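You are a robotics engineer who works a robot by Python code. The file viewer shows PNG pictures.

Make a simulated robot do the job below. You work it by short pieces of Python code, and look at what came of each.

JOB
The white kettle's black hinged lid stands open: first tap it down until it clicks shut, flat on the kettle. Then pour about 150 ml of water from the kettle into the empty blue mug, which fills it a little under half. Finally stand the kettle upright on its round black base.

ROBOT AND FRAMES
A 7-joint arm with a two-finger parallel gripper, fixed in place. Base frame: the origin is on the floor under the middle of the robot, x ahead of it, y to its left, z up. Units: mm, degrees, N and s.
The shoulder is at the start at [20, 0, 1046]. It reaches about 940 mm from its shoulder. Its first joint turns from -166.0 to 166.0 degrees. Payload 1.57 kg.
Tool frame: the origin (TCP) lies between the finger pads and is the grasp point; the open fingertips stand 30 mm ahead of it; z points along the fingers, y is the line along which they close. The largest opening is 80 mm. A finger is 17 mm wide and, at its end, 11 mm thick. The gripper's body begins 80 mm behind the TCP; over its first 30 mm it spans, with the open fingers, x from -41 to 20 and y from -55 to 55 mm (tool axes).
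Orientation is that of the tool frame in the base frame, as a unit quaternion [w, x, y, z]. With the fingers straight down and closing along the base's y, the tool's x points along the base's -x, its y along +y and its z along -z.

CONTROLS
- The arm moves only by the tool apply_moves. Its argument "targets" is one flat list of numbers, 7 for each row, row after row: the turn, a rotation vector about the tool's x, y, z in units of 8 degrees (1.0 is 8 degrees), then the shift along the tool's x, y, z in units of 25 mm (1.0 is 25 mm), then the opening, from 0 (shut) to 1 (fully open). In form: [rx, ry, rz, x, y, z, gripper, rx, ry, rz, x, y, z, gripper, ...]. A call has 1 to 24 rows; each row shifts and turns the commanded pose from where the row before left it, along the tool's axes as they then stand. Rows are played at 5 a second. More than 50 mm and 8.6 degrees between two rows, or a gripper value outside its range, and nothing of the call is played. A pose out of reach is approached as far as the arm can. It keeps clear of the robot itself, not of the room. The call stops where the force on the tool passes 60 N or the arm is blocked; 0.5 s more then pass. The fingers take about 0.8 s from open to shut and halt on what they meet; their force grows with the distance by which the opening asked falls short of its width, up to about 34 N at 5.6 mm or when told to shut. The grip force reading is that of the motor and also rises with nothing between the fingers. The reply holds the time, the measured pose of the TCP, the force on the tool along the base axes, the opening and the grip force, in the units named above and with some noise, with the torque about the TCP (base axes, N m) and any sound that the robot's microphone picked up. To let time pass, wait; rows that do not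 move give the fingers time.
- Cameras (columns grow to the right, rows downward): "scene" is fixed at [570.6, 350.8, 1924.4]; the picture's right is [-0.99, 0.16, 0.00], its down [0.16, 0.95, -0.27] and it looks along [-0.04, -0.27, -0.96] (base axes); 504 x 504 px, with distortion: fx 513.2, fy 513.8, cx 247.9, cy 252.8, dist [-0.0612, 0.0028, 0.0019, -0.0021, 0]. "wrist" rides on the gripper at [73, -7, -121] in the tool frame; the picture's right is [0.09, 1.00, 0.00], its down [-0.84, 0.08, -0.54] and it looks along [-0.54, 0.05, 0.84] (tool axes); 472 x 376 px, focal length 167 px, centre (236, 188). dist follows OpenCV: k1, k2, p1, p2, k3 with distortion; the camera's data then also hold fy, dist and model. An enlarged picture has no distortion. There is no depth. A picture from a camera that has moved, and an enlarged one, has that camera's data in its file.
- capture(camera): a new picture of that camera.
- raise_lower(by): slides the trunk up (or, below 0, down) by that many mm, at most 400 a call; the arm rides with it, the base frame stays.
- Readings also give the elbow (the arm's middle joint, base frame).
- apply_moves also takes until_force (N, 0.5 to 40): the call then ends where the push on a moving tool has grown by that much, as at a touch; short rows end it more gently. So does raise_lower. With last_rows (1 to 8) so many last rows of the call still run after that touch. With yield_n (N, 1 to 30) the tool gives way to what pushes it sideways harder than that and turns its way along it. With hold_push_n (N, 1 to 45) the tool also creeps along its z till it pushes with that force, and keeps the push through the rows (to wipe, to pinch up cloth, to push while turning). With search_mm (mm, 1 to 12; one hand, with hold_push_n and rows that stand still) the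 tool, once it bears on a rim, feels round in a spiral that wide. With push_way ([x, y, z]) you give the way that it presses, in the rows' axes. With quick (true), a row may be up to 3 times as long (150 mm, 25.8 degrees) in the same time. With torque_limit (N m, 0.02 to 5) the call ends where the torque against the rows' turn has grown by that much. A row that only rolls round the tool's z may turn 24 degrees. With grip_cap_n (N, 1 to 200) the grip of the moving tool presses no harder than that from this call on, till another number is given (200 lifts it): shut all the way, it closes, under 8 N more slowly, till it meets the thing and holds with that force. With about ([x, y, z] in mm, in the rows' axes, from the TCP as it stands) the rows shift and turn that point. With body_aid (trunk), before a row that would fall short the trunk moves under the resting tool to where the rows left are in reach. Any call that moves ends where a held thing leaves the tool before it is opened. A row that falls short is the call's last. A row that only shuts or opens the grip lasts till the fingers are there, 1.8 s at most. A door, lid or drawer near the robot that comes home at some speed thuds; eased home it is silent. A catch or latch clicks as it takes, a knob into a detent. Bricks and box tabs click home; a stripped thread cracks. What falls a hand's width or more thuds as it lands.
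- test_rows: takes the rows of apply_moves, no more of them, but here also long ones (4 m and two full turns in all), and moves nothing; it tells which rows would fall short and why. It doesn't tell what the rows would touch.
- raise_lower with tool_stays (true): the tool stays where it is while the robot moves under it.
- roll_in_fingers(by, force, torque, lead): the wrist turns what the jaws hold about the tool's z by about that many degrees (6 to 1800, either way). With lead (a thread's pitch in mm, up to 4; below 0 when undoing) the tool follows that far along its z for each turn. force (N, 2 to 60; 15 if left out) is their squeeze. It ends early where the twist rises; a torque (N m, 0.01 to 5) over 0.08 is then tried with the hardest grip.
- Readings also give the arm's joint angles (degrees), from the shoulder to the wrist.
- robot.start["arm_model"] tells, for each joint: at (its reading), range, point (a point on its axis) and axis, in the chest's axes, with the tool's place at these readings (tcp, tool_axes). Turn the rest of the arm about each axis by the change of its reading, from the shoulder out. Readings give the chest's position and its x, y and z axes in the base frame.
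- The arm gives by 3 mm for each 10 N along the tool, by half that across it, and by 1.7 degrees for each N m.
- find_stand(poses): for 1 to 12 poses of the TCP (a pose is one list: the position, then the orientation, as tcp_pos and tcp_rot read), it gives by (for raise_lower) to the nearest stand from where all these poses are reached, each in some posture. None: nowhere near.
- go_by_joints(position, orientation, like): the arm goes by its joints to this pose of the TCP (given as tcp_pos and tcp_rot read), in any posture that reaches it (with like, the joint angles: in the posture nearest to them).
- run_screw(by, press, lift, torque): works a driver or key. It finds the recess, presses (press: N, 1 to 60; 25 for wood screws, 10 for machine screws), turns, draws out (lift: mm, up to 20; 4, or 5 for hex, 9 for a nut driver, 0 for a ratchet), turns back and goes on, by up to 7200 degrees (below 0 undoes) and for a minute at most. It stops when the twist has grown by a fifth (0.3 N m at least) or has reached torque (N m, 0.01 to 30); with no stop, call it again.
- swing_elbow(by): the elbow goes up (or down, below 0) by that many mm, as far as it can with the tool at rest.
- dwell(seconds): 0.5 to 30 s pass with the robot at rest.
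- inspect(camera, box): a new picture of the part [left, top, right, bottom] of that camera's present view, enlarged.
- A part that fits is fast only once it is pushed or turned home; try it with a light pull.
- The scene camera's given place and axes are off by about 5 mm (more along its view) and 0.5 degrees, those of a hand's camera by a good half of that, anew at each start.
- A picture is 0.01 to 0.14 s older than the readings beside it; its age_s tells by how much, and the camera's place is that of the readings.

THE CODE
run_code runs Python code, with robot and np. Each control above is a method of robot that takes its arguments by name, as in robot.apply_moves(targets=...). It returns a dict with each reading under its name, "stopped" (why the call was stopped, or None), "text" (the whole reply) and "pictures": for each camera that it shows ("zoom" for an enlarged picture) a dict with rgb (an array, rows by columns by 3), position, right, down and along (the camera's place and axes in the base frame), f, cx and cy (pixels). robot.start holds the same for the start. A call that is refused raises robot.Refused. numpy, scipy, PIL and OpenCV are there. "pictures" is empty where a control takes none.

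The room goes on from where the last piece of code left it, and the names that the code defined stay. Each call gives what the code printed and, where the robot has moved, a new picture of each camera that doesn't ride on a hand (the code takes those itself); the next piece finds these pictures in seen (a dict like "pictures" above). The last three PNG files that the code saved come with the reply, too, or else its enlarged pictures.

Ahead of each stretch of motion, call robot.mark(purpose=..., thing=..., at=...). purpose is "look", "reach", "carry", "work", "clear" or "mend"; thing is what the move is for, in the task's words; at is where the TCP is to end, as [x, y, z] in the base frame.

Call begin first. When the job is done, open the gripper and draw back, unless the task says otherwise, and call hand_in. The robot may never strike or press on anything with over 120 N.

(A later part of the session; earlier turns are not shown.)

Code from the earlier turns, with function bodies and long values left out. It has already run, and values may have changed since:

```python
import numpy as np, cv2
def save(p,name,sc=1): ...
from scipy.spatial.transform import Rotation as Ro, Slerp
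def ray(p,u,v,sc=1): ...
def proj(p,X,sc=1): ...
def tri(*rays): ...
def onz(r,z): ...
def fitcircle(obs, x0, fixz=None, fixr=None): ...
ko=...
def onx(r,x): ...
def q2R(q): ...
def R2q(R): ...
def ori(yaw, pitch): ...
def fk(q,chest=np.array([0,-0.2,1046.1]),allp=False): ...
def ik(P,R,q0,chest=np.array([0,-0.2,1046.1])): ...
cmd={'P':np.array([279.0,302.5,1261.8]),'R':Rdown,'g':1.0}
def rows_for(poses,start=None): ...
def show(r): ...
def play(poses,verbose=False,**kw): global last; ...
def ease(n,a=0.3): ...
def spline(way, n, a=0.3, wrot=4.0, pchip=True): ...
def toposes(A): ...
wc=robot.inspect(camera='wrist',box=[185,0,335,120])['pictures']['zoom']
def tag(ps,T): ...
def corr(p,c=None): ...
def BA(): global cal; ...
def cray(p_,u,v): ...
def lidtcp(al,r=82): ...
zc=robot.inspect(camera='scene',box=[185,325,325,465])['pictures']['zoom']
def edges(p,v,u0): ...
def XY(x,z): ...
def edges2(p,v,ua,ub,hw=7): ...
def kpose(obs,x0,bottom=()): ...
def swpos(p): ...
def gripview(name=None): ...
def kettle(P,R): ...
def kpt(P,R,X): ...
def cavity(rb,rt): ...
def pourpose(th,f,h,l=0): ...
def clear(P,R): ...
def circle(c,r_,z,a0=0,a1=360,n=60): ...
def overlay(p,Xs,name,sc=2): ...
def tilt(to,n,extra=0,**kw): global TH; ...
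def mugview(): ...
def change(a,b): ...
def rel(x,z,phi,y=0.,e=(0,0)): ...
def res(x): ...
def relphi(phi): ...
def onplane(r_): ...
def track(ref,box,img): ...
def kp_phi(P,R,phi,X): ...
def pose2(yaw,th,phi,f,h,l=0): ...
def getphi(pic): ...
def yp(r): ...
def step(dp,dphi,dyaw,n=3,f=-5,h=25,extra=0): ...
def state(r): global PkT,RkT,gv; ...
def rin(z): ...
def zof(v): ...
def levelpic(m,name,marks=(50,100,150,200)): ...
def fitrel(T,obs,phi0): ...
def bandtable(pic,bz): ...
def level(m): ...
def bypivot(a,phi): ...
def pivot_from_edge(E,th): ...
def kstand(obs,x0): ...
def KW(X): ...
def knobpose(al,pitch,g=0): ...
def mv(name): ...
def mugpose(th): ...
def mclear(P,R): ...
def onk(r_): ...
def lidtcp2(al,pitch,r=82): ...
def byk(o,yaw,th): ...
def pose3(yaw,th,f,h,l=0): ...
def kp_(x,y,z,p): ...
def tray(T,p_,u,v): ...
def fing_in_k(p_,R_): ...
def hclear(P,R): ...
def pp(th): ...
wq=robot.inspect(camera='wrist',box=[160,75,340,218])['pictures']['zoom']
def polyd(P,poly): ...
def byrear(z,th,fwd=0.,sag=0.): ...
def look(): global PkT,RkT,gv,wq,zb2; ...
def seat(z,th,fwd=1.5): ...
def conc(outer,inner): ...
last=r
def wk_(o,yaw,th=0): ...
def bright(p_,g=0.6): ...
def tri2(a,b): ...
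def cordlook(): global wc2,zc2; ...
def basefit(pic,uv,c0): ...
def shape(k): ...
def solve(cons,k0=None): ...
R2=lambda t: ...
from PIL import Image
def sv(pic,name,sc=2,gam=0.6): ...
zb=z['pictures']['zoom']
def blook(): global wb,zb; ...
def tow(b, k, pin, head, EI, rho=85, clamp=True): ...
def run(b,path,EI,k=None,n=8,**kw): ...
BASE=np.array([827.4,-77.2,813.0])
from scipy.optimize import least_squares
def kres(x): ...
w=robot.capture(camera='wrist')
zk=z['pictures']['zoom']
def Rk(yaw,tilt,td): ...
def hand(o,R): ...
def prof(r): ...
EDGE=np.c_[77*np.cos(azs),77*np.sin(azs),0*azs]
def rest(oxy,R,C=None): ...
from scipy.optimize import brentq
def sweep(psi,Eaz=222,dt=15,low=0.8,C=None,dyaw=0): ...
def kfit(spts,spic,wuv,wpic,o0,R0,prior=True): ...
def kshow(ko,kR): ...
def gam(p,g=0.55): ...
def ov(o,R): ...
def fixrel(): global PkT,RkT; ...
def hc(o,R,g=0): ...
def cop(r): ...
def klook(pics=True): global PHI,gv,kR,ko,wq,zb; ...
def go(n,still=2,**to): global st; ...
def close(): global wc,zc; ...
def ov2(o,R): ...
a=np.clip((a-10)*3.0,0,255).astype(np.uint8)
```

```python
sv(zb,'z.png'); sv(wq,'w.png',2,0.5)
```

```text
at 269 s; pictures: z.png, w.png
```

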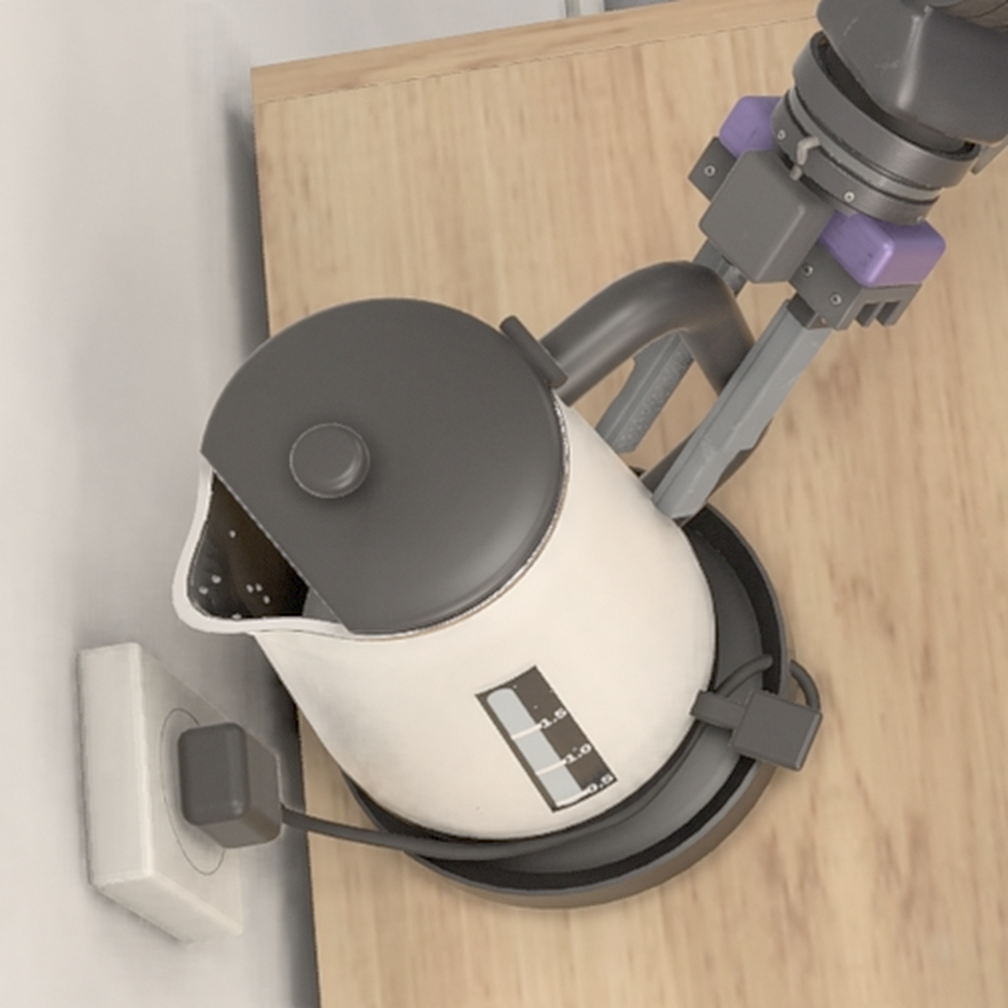

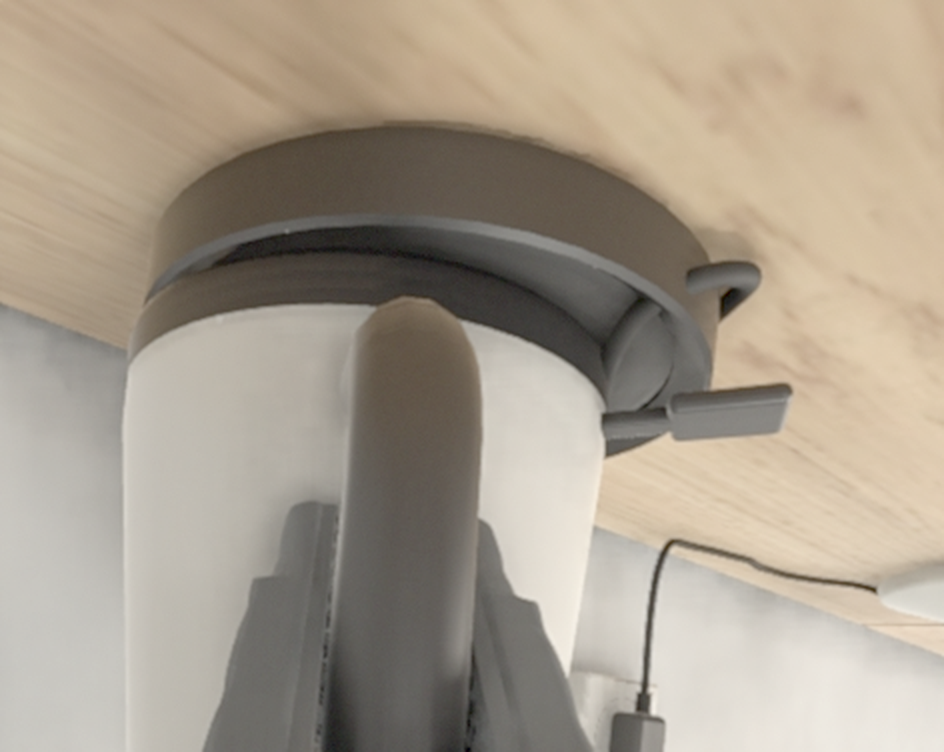

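```python
spts={'knob':(329,459),'lidL':(201,452),'lidR':(347,627),'spout':(180,616),'hL':(508,317),'hR':(560,385),'sw':(777,729)}
wuv=[(135,325),(160,298),(200,275),(260,258),(330,253),(400,256),(470,270),(530,296),(575,324),(600,348)]
o,R,s=kfit(spts,zb,wuv,wq,ko,kR); print(np.round(s.x,2),np.round(s.fun,1)); kshow(o,R)
print('outlet',tri(cray(zb,281,812),cray(wq,642,712)))
for p in [(238,724),(243,812),(184,727),(185,815)]:
    for zz in [940,950,960]: print(onz(cray(zb,*p),zz),end=' ')
    print()
```

```text
[ 3.04 -5.19  1.03 -1.2   0.73 -2.55] [-0.6  0.3 -0.3  0.8 -0.5  0.5 -0.3  0.6 -0.3  0.7 -0.6  0.5 -0.1  0.5
 -0.3 -0.7 -1.2  0.4  1.7 -1.6  0.8  1.4  0.5  0.4  0.2 -0.6 -0.6 -0.8
 -1.9 -1.1  1.5  1.1  1.4  2.6]
off [ 16.7 -11.6   9.6] yaw 32.0 tilt 4.7 dir 154 low 3.3 gap 3.3 at az 157
outlet (array([855.9,  33.2, 939.8]), [47.3, 47.3])
[911.4 -31.  940. ] [907.9 -27.1 950. ] [904.5 -23.3 960. ] 
[911.8   1.3 940. ] [908.3   4.8 950. ] [904.9   8.3 960. ] 
[930.  -33.1 940. ] [926.4 -29.2 950. ] [922.7 -25.4 960. ] 
[931.6  -1.1 940. ] [928.    2.5 950. ] [924.3   6.  960. ]
at 269 s; pictures: none, as the robot has not moved
```

```python
Pm=np.array(last['tcp_pos']); Rm=q2R(last['tcp_rot'])
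oa=np.array([BASE[0]+15.3,BASE[1]-11.5,0]); Ra=Rk(32,4.4,154); oa[2]=rest(oa[:2],Ra)[0]; print(oa-BASE,rest(oa[:2],Ra)[1:4])
def nat(off,yaw,td,low=0.0):
    C=BASE[:2]; off=np.array(off,float)
    try: t=brentq(lambda t: rest(C+off,Rk(yaw,t,td))[3]-low-0.05,0.0,20,xtol=0.01)
    except Exception: t=0
    R=Rk(yaw,t,td); z,ca,cr,lo,E=rest(C+off,R); return np.r_[C+off,z],R,(round(t,1),round(ca),round(cr,1))
oa,Ra,inf=nat([15.3,-11.5],32,154); print(oa-BASE,inf)
c0=cmd['P'].copy(); Rc0=cmd['R']
def inc(o,R,dr=(0,0,0),dp=(0,0,0)):
    D=R*Ra.inv(); P=o+D.apply(Pm-oa)
    return (c0+(P-Pm)+np.array(dp),Ro.from_rotvec(np.radians(dr))*D*Rc0,0)
poses=[]
for t in [0.05,0.18,0.36,0.55,0.73,0.89,1.0]:
    o,R,inf=nat([15.3-11.3*t,-11.5+2.5*t],32+8*t,154)
    k=min(1,0.5+t*3)
    poses.append(inc(o,R,np.array([1.4,-0.1,0])*k,np.array([0,0,0.5])*k)); print(np.round(o-BASE,1),inf,np.round(poses[-1][0],1))
print(robot.test_rows(targets=rows_for(poses))['text'])
```

```text
[ 15.3        -11.5          5.90736517] (np.float64(157.58153927677316), np.float64(58.09370719405601), np.float64(0.0))
[ 15.3        -11.5          5.81074482] (4.3, 270, np.float64(87.1))
[ 14.7 -11.4   5.8] (4.3, 270, np.float64(87.0)) [ 752.9 -135.3  904.9]
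[ 13.3 -11.    5.7] (4.2, 270, np.float64(87.0)) [ 752.5 -136.5  905.1]
[ 11.2 -10.6   5.5] (4.1, 271, np.float64(87.0)) [ 752.  -138.2  905.2]
[  9.1 -10.1   5.3] (3.9, 273, np.float64(87.0)) [ 751.5 -140.   905.3]
[ 7.1 -9.7  5. ] (3.7, 275, np.float64(87.0)) [ 751.2 -141.6  905.4]
[ 5.2 -9.3  4.7] (3.5, 274, np.float64(86.4)) [ 751.1 -143.1  905.4]
[ 4.  -9.   4.5] (3.3, 265, np.float64(85.4)) [ 751.  -144.1  905.4]
every row is in reach
at 269 s; pictures: scene
```

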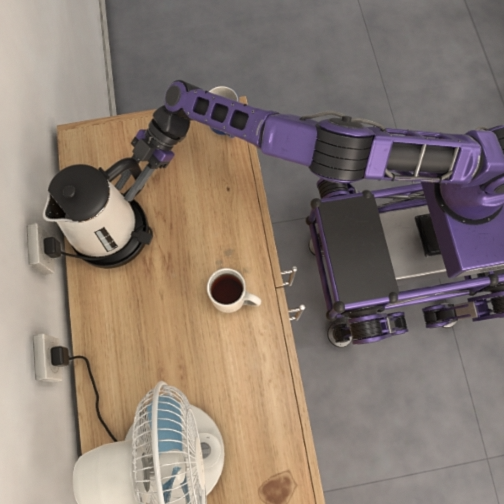

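```python
r=play(poses+[poses[-1]]*2); klook(); close(); sv(wq,'w0.png',2,0.5)
```

```text
t 270.7 P [751.6, -145.6, 905.2] yaw 41.9 pitch 36.9 roll -0.9 F [4.9, -0.4, -2.9] M [-0.12, 0.21, -0.51] w 23.0 34.1 q [2.8, 69.3, -46.8, 59.9, 103.3, 74.5, -107.5] stop None
phi (40.89, 30) off [ 2.5 -1.2  7.8] yaw 42.5 tilt 4.4 dir -162 low 2.0 gap 2.0 at az 199
F [ 4.9 -0.4  9.3] M about base [ -66.  611. -145.] cop [-66.  -7.]
at 271 s; pictures: scene, z.png, w.png, w0.png
```

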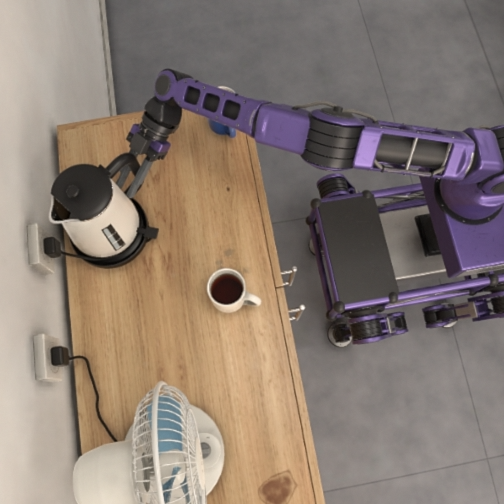

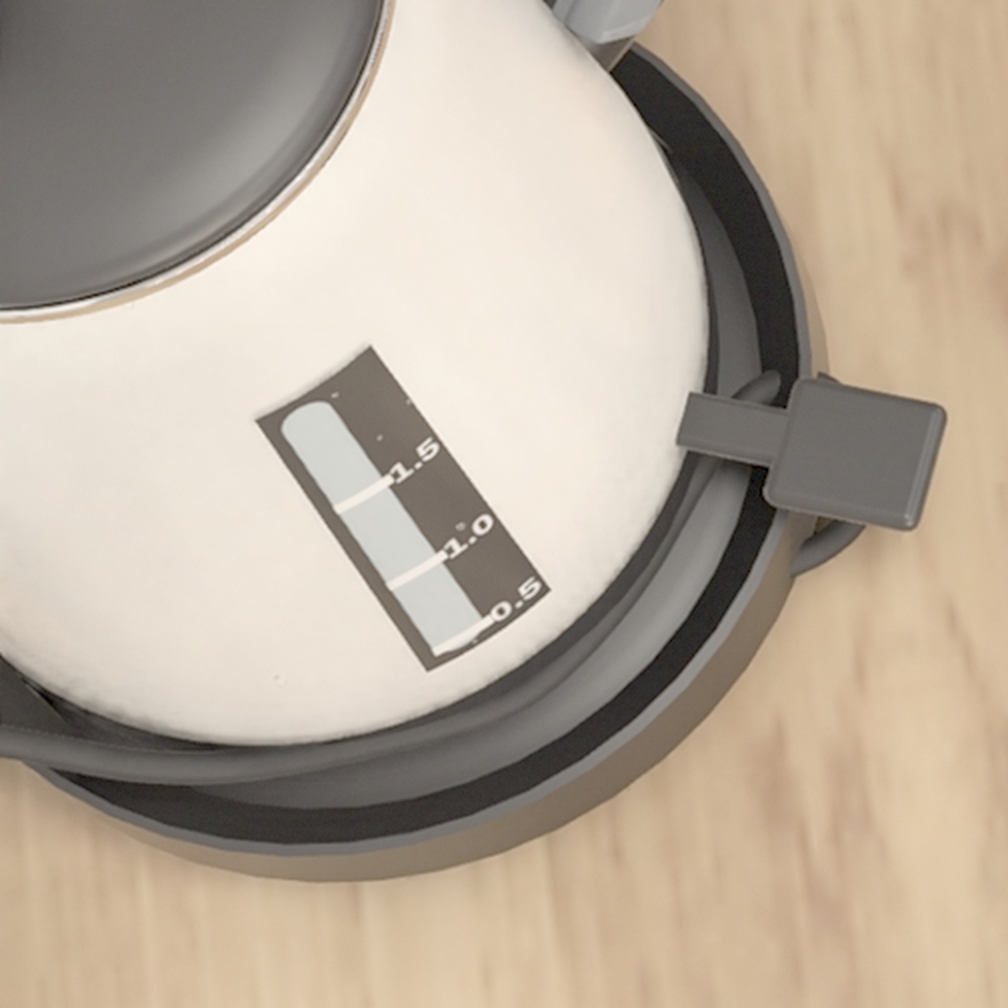

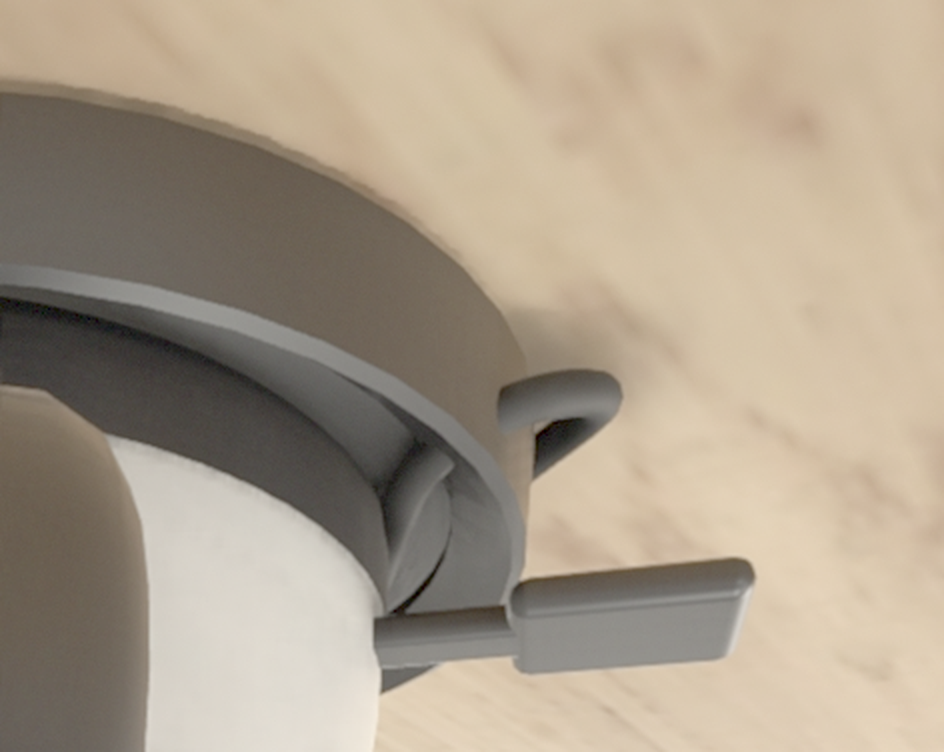

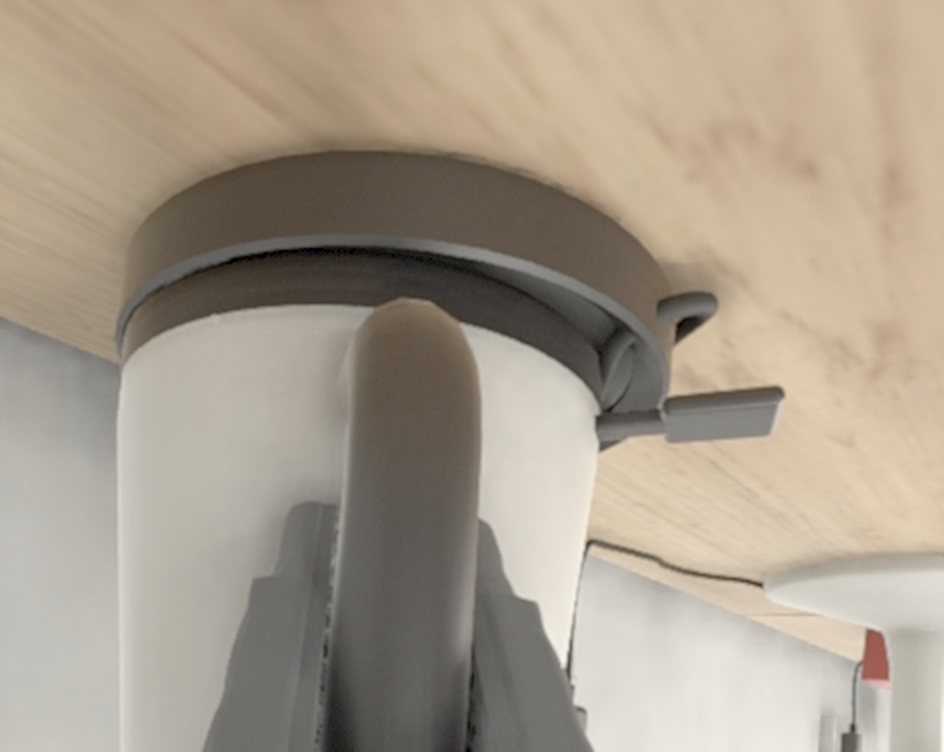

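```python
sv(zb,'z.png')
a=zc['rgb'][150:440,0:420].astype(float); a=np.clip((a-10)*3.0,0,255).astype(np.uint8)
Image.fromarray(a).resize((1260,870),Image.BICUBIC).save('c.png')
```

```text
at 271 s; pictures: z.png, c.png
```

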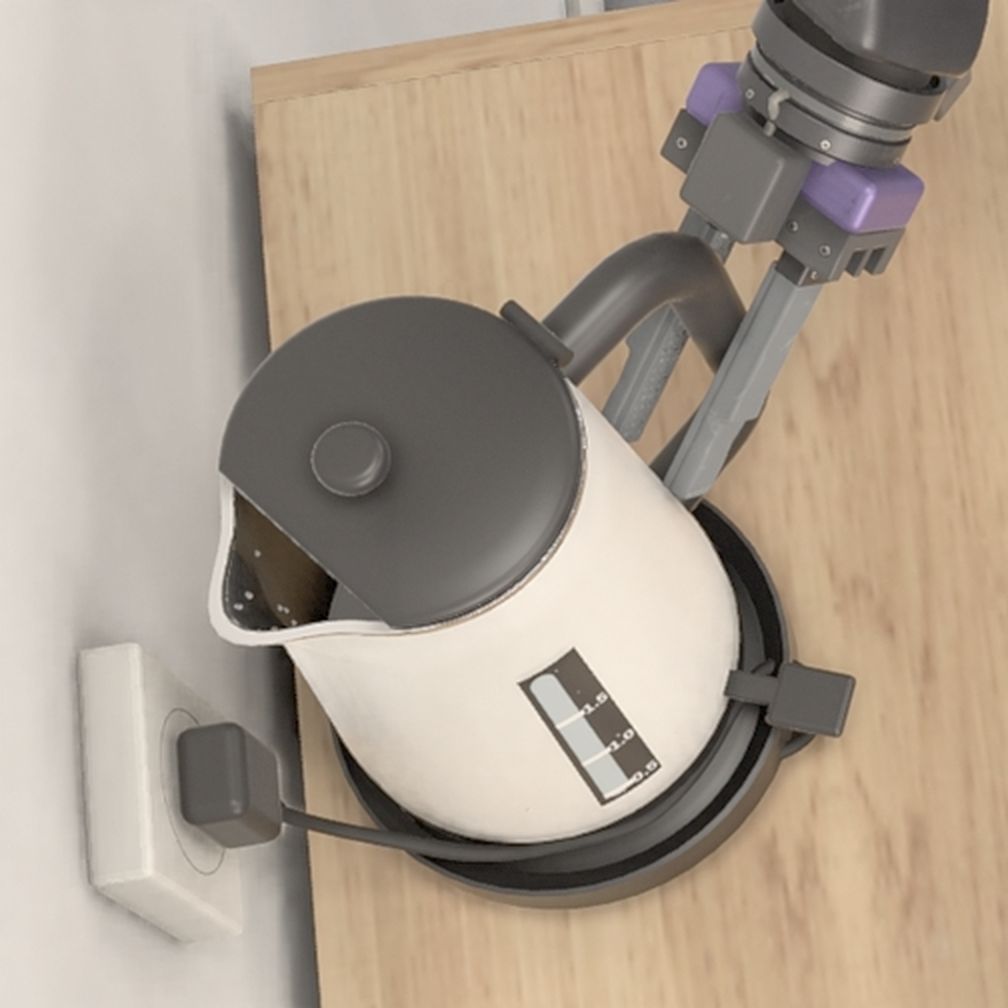

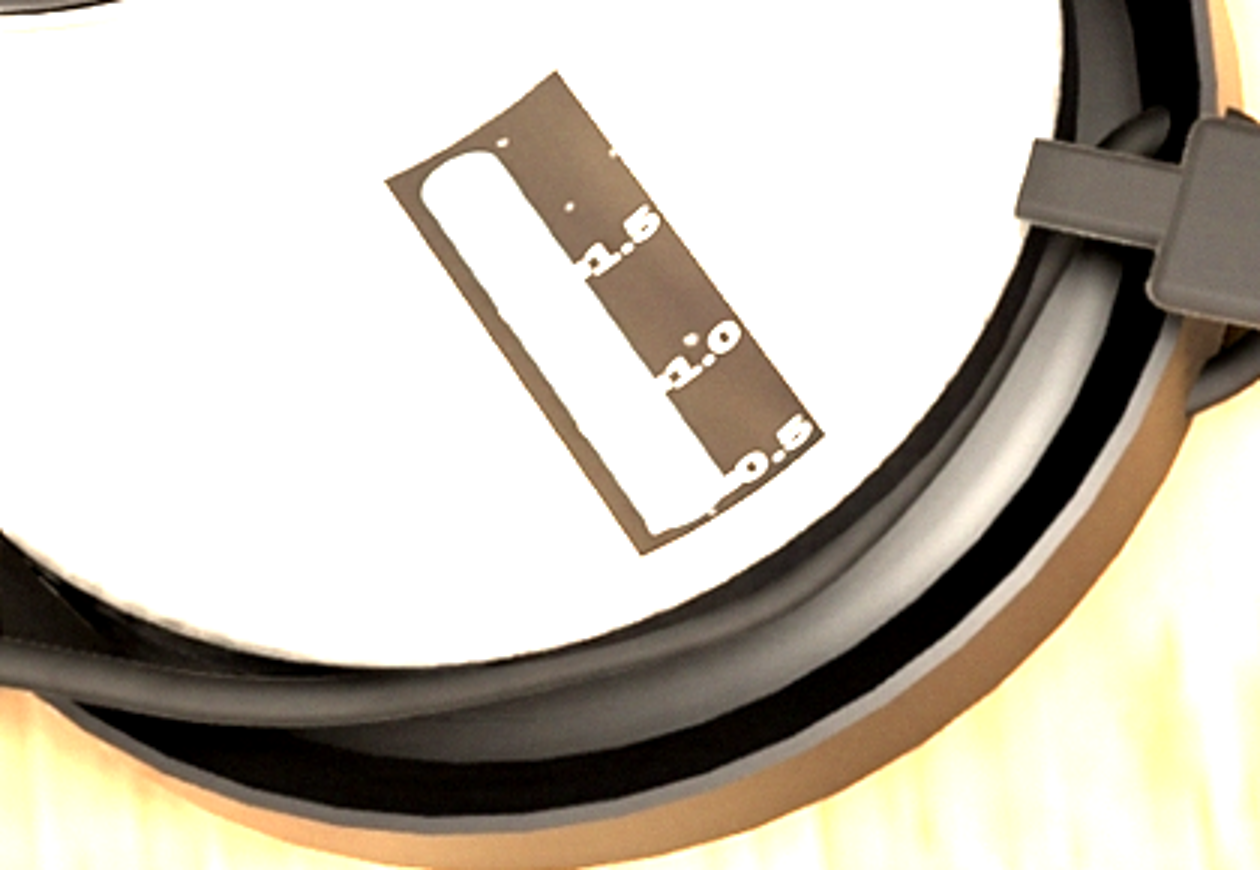

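```python
BASE=np.array([826.4,-77.2,813.0])
spts={'knob':(350,458),'lidL':(219,468),'lidR':(386,623),'spout':(220,635),'hL':(507,303),'hR':(567,362),'sw':(811,699)}
wuv=[(128,325),(155,297),(200,273),(260,258),(330,254),(400,258),(470,273),(530,300),(570,327),(594,350)]
o,R,s=kfit(spts,zb,wuv,wq,ko,kR); print(np.round(s.x,2),np.round(s.fun,1)); kshow(o,R)
o2,R2,s2=kfit(spts,zb,wuv,wq,ko,kR,prior=False); print(np.round(s2.x,2),np.round(s2.fun,1)); kshow(o2,R2)
ov2(o,R); overlay(gam(wq),[((R.apply(EDGE)+o)[::6],(255,0,0)),(circle(BASE[:2],89.7,820.3),(0,255,0))],'w0.png')
```

```text
[ 3.48 -5.7  -1.19 -1.47  1.5  -3.47] [-0.4  0.1 -0.2  0.6  0.4  0.  -0.7  0.4 -0.4  0.7 -1.   0.7 -0.1  0.4
 -0.2 -0.4 -1.   0.4  0.2 -0.8  0.3  1.5  0.1 -0.1 -0.2 -0.7 -0.5 -0.4
 -1.1 -0.5  2.1  1.   2.1  2.4]
off [ 7.  -6.9  6.7] yaw 39.0 tilt 2.7 dir 173 low 3.0 gap 2.0 at az 294
[ 2.23 -6.83 -0.48 -1.92  1.81 -4.12] [-0.1  0.4 -0.2  0.6  0.2  0.1 -0.1  0.8 -0.4  1.1 -1.1  0.8 -0.4  0.5
 -0.4 -0.4 -0.6  0.2 -0.4 -0.9  0.3  0.9  0.   0.2  0.2 -0.2 -0.  -0.1
 -1.1 -0.8  1.5]
off [ 5.7 -8.   7.4] yaw 38.4 tilt 2.5 dir 161 low 4.0 gap 2.6 at az 287
at 271 s; pictures: w.png, z.png, w0.png
```

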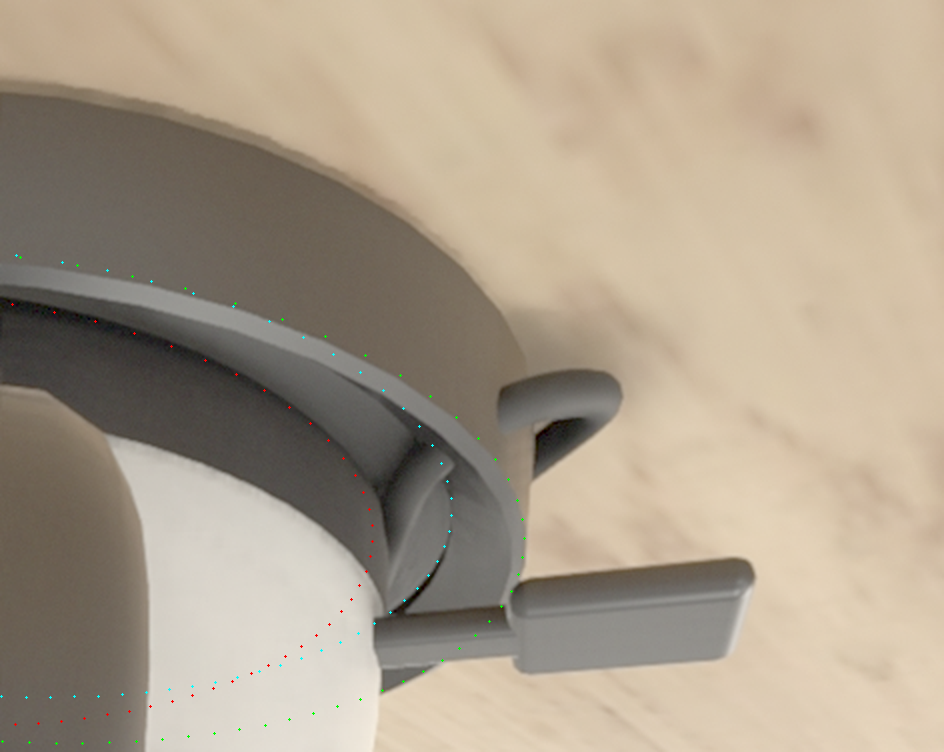

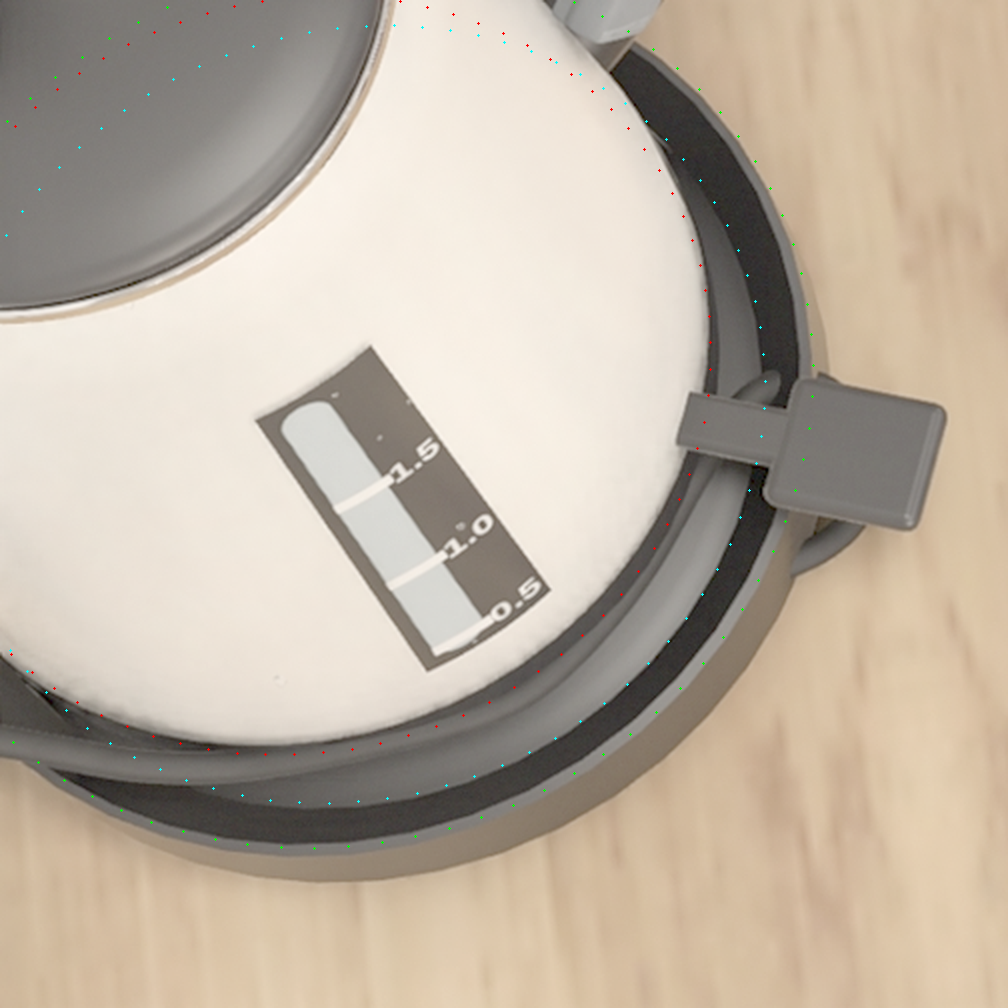

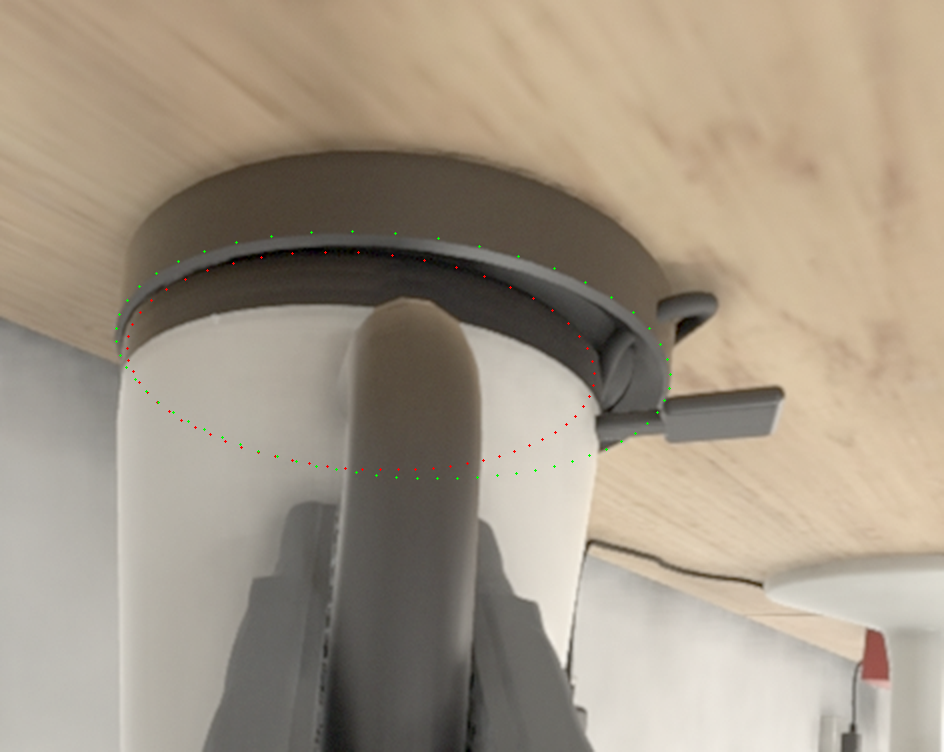

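```python
Pm=np.array(last['tcp_pos']); Rm=q2R(last['tcp_rot']); c0=cmd['P'].copy(); Rc0=cmd['R']
Ra=Rk(39,2.8,172); oa=BASE+[6,-7,77*np.sin(np.radians(2.8))]
poses=[]
tv0=2.8*np.array([np.cos(np.radians(172)),np.sin(np.radians(172))]); tv1=0.5*np.array([np.cos(np.radians(125)),np.sin(np.radians(125))])
for t in [0.1,0.28,0.48,0.68,0.86,1.0]:
    tv=tv0+(tv1-tv0)*t; tl=np.hypot(*tv)
    R=Rk(39+0.5*t,tl,np.degrees(np.arctan2(tv[1],tv[0]))); o=BASE+[6-5.5*t,-7+7.5*t,77*np.sin(np.radians(tl))]
    poses.append(inc(o,R,dp=[0,0,-1.2*min(1,3*t)])); print(np.round(poses[-1][0],1))
print(robot.test_rows(targets=rows_for(poses))['text'])
r=play(poses+[poses[-1]]*2); print([l for l in r['text'].split('\n') if 'sound' in l or 'heard' in l]); klook(); close(); sv(zb,'z0.png')
```

```text
[ 750.9 -143.4  905.1]
[ 750.7 -142.2  904.5]
[ 750.5 -140.8  904.3]
[ 750.2 -139.4  904.4]
[ 750.1 -138.2  904.4]
[ 749.9 -137.2  904.6]
every row is in reach
t 272.5 P [749.1, -142.2, 906.1] yaw 41.7 pitch 38.7 roll 0.3 F [4.3, -2.6, -1.4] M [-0.31, -0.11, -0.71] w 23.0 33.4 q [2.3, 69.1, -47.3, 59.4, 101.4, 74.6, -104.9] stop None
[]
phi (41.17, 27) off [-1.6  1.8  6.1] yaw 42.2 tilt 2.6 dir -152 low 2.7 gap 2.7 at az 206
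F [ 4.3 -2.6 10.8] M about base [-127.  376. -230.] cop [-35. -12.]
at 273 s; pictures: scene, z.png, w.png, z0.png
```

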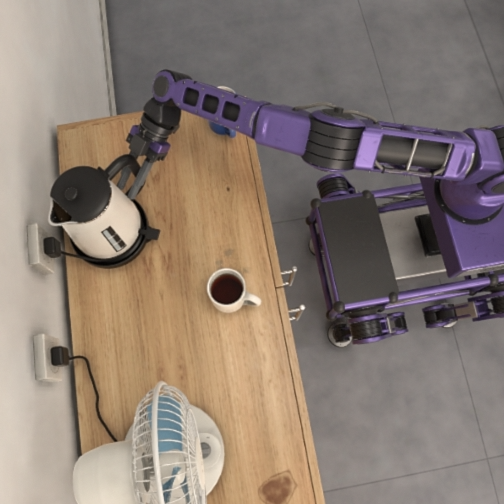

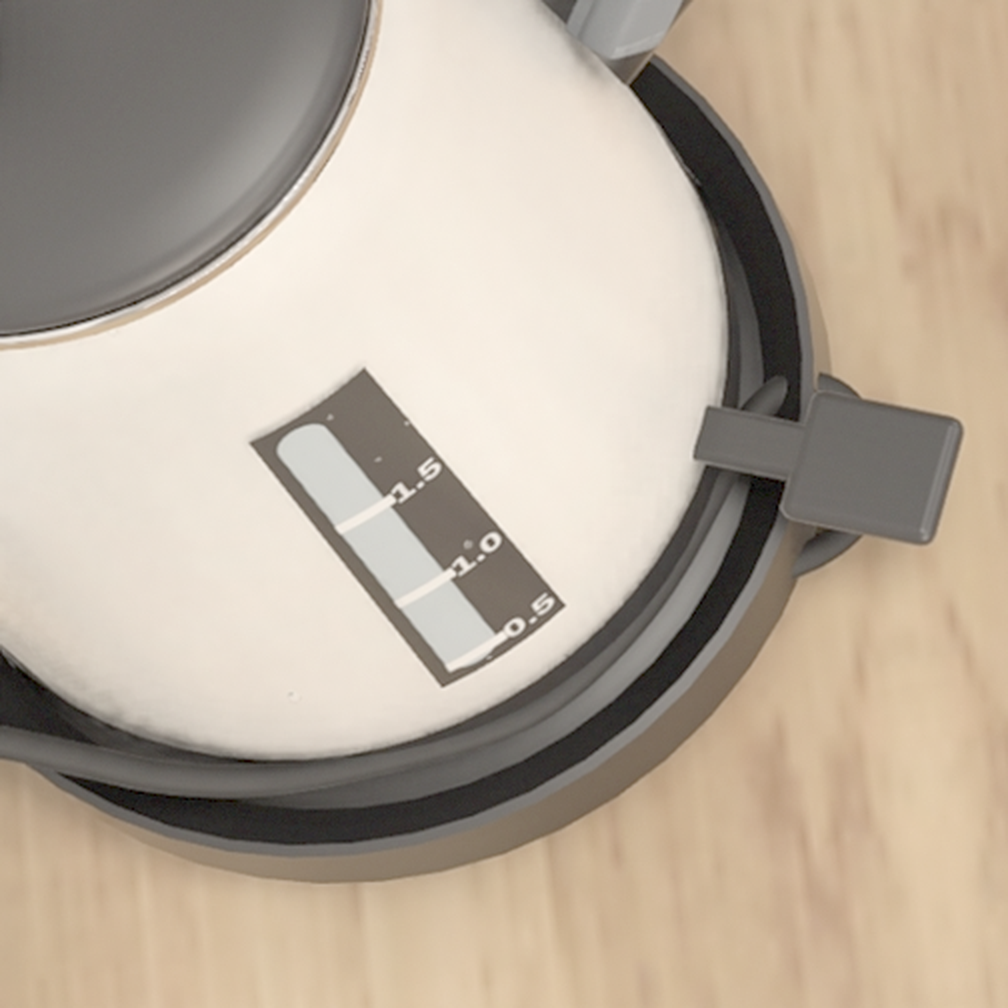

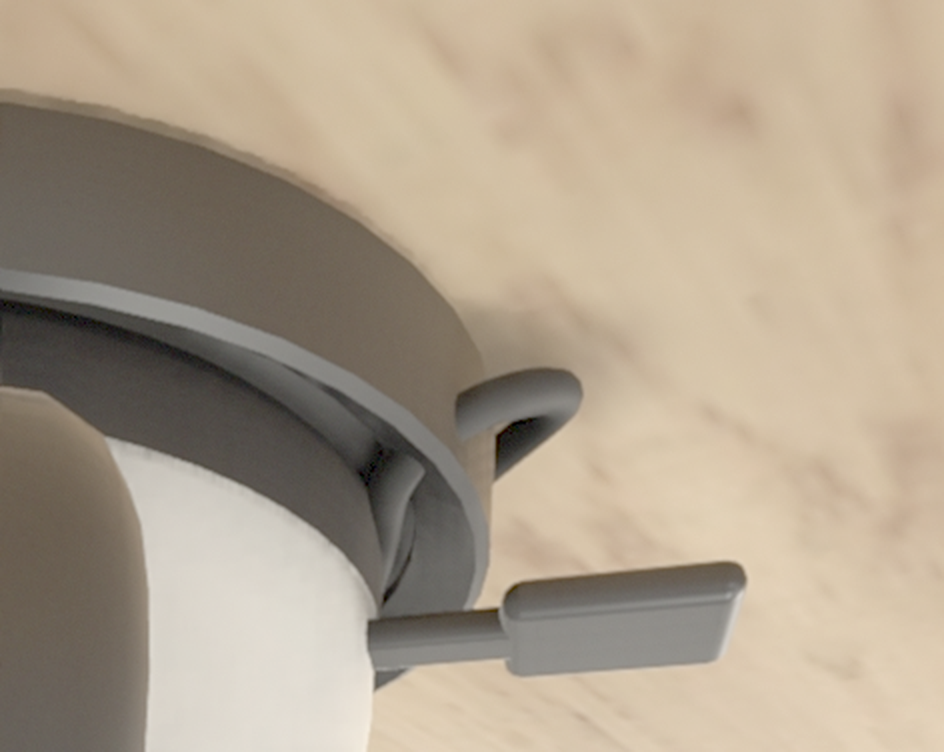

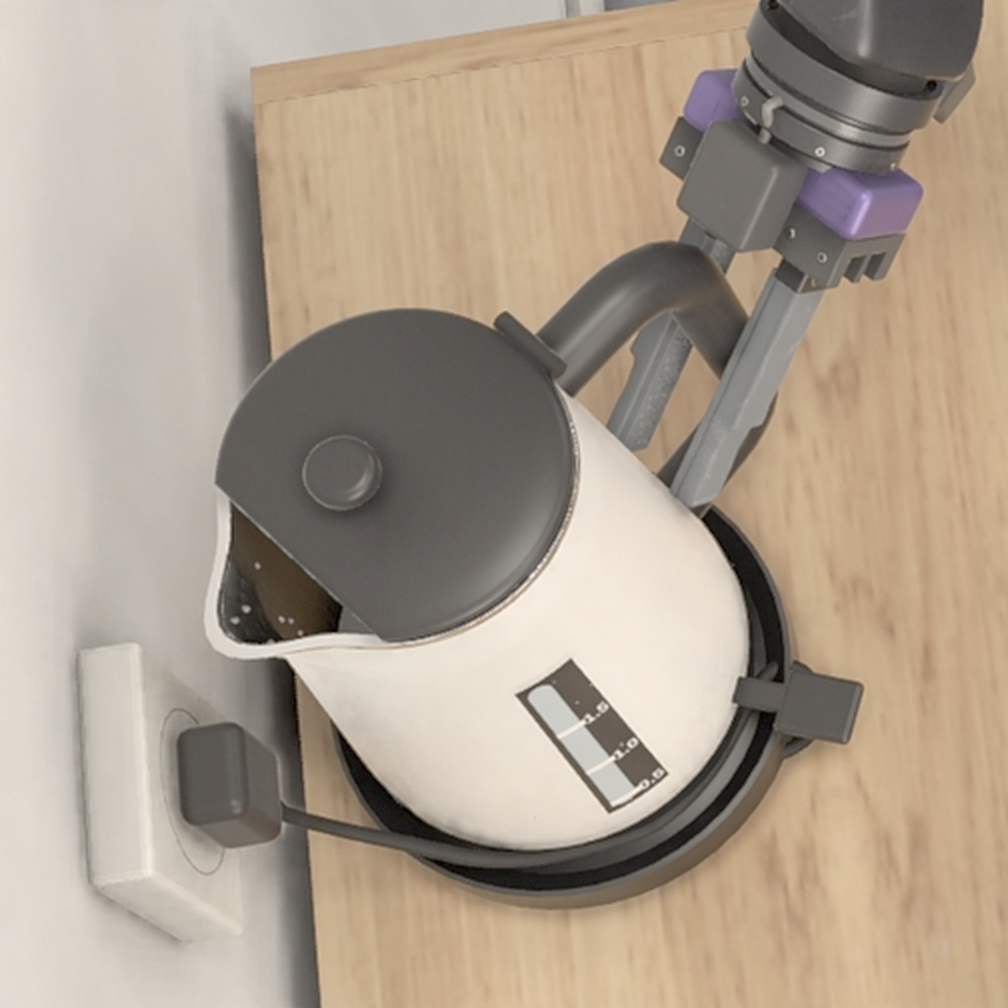

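```python
from scipy.ndimage import map_coordinates, gaussian_filter
def edgepts(pic,X,sign,rng=6,minc=25):
    # refine projected curve X (n,3) to the strongest step across it; returns 2x pixel coords
    g=gaussian_filter(pic['rgb'].astype(float).mean(2),0.7); uv=proj(corr(pic),X); tg=np.gradient(uv,axis=0); tg/=np.linalg.norm(tg,axis=1)[:,None]; nr=np.c_[-tg[:,1],tg[:,0]]
    out=[]; ts=np.arange(-rng,rng+.01,0.1)
    for p,n in zip(uv,nr):
        q=p+ts[:,None]*n
        if q.min()<2 or q[:,0].max()>g.shape[1]-3 or q[:,1].max()>g.shape[0]-3: continue
        v=map_coordinates(g,[q[:,1],q[:,0]],order=3); d=np.gradient(v,0.1); d=np.abs(d) if sign==0 else d*sign; i=d.argmax()
        if d[i]>minc and 0<i<len(ts)-1: out.append(q[i]*2+0.5)
    return np.array(out)
def circres(rays,c,up,rad):
    out=[]
    for a,d in rays:
        t=((c-a)@up)/(d@up); X=a+t*d; v=X-c; rn=np.linalg.norm(v); tg=np.cross(up,v/rn); n=np.cross(tg,d); n/=np.linalg.norm(n); out.append((rn-rad)*abs(v/rn@n))
    return out
def kring(o,R,azl,rad=78.3,h=14):
    a=np.radians(azl); return o+R.apply(np.c_[rad*np.cos(a),rad*np.sin(a),0*a+h])
def ringfit(o,R,wp,sp_,waz,saz,show_=None):
    uw=np.vstack([edgepts(wp,kring(o,R,a),0) for a in waz]); us=np.vstack([edgepts(sp_,kring(o,R,a),0,rng=9) for a in saz])
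    rays=[cray(wp,*p) for p in uw]+[cray(sp_,*p) for p in us]; c0=o+R.apply([0,0,14])
    def res(x):
        up=np.array([x[3],x[4],57.3]); up/=np.linalg.norm(up); return circres(rays,c0+x[:3],up,x[5])
    s=least_squares(res,[0,0,0,0,0,78.3],loss='soft_l1',f_scale=0.3)
    if show_:
        for p,u,nm in [(wp,uw,show_+'w.png'),(sp_,us,show_+'s.png')]:
            im=np.array(Image.fromarray(gam(p)['rgb']).resize((p['rgb'].shape[1]*2,p['rgb'].shape[0]*2),Image.LANCZOS))
            for q in u: cv2.circle(im,(int(round(q[0])),int(round(q[1]))),1,(255,0,0),-1)
            Image.fromarray(im).save(nm)
    print('ring centre',np.round(c0+s.x[:3],1),'tilt xy',np.round(s.x[3:5],2),'r',round(s.x[5],1),'rms',round(np.std(s.fun),2),len(uw),len(us))
    return c0+s.x[:3],s.x[3:]
import cv2
w0=dict(w['pictures']['wrist']); tag([w0],(np.array([603.2,-230.4,887.6]),q2R(w['tcp_rot']) if 'tcp_rot' in w else ori(-15.1,43)))
ringfit(np.array([698.5,-257,796.5]),Rk(-15,0,0),w0,zk,[np.arange(122,165,2),np.arange(197,240,2)],[np.arange(65,108,2),np.arange(130,160,2)],'a')
spts={'knob':(342,472),'lidL':(215,484),'lidR':(382,638),'spout':(216,649),'hL':(502,315),'hR':(561,373),'sw':(819,705)}
og=BASE+[3,-4,3]; Rg_=Rk(38.5,1.2,160)
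ringfit(og,Rg_,wq,zc,[np.arange(122,165,2),np.arange(197,240,2)],[np.arange(45,108,2),np.arange(130,145,2)],'b')
```

```text
ring centre [ 700.  -256.9  812.7] tilt xy [ 1.77 -1.58] r 77.8 rms 1.38 44 36
ring centre [827.6 -80.1 831.3] tilt xy [ 3.   -0.38] r 78.1 rms 0.15 21 40
at 273 s; pictures: as.png, bw.png, bs.png
```

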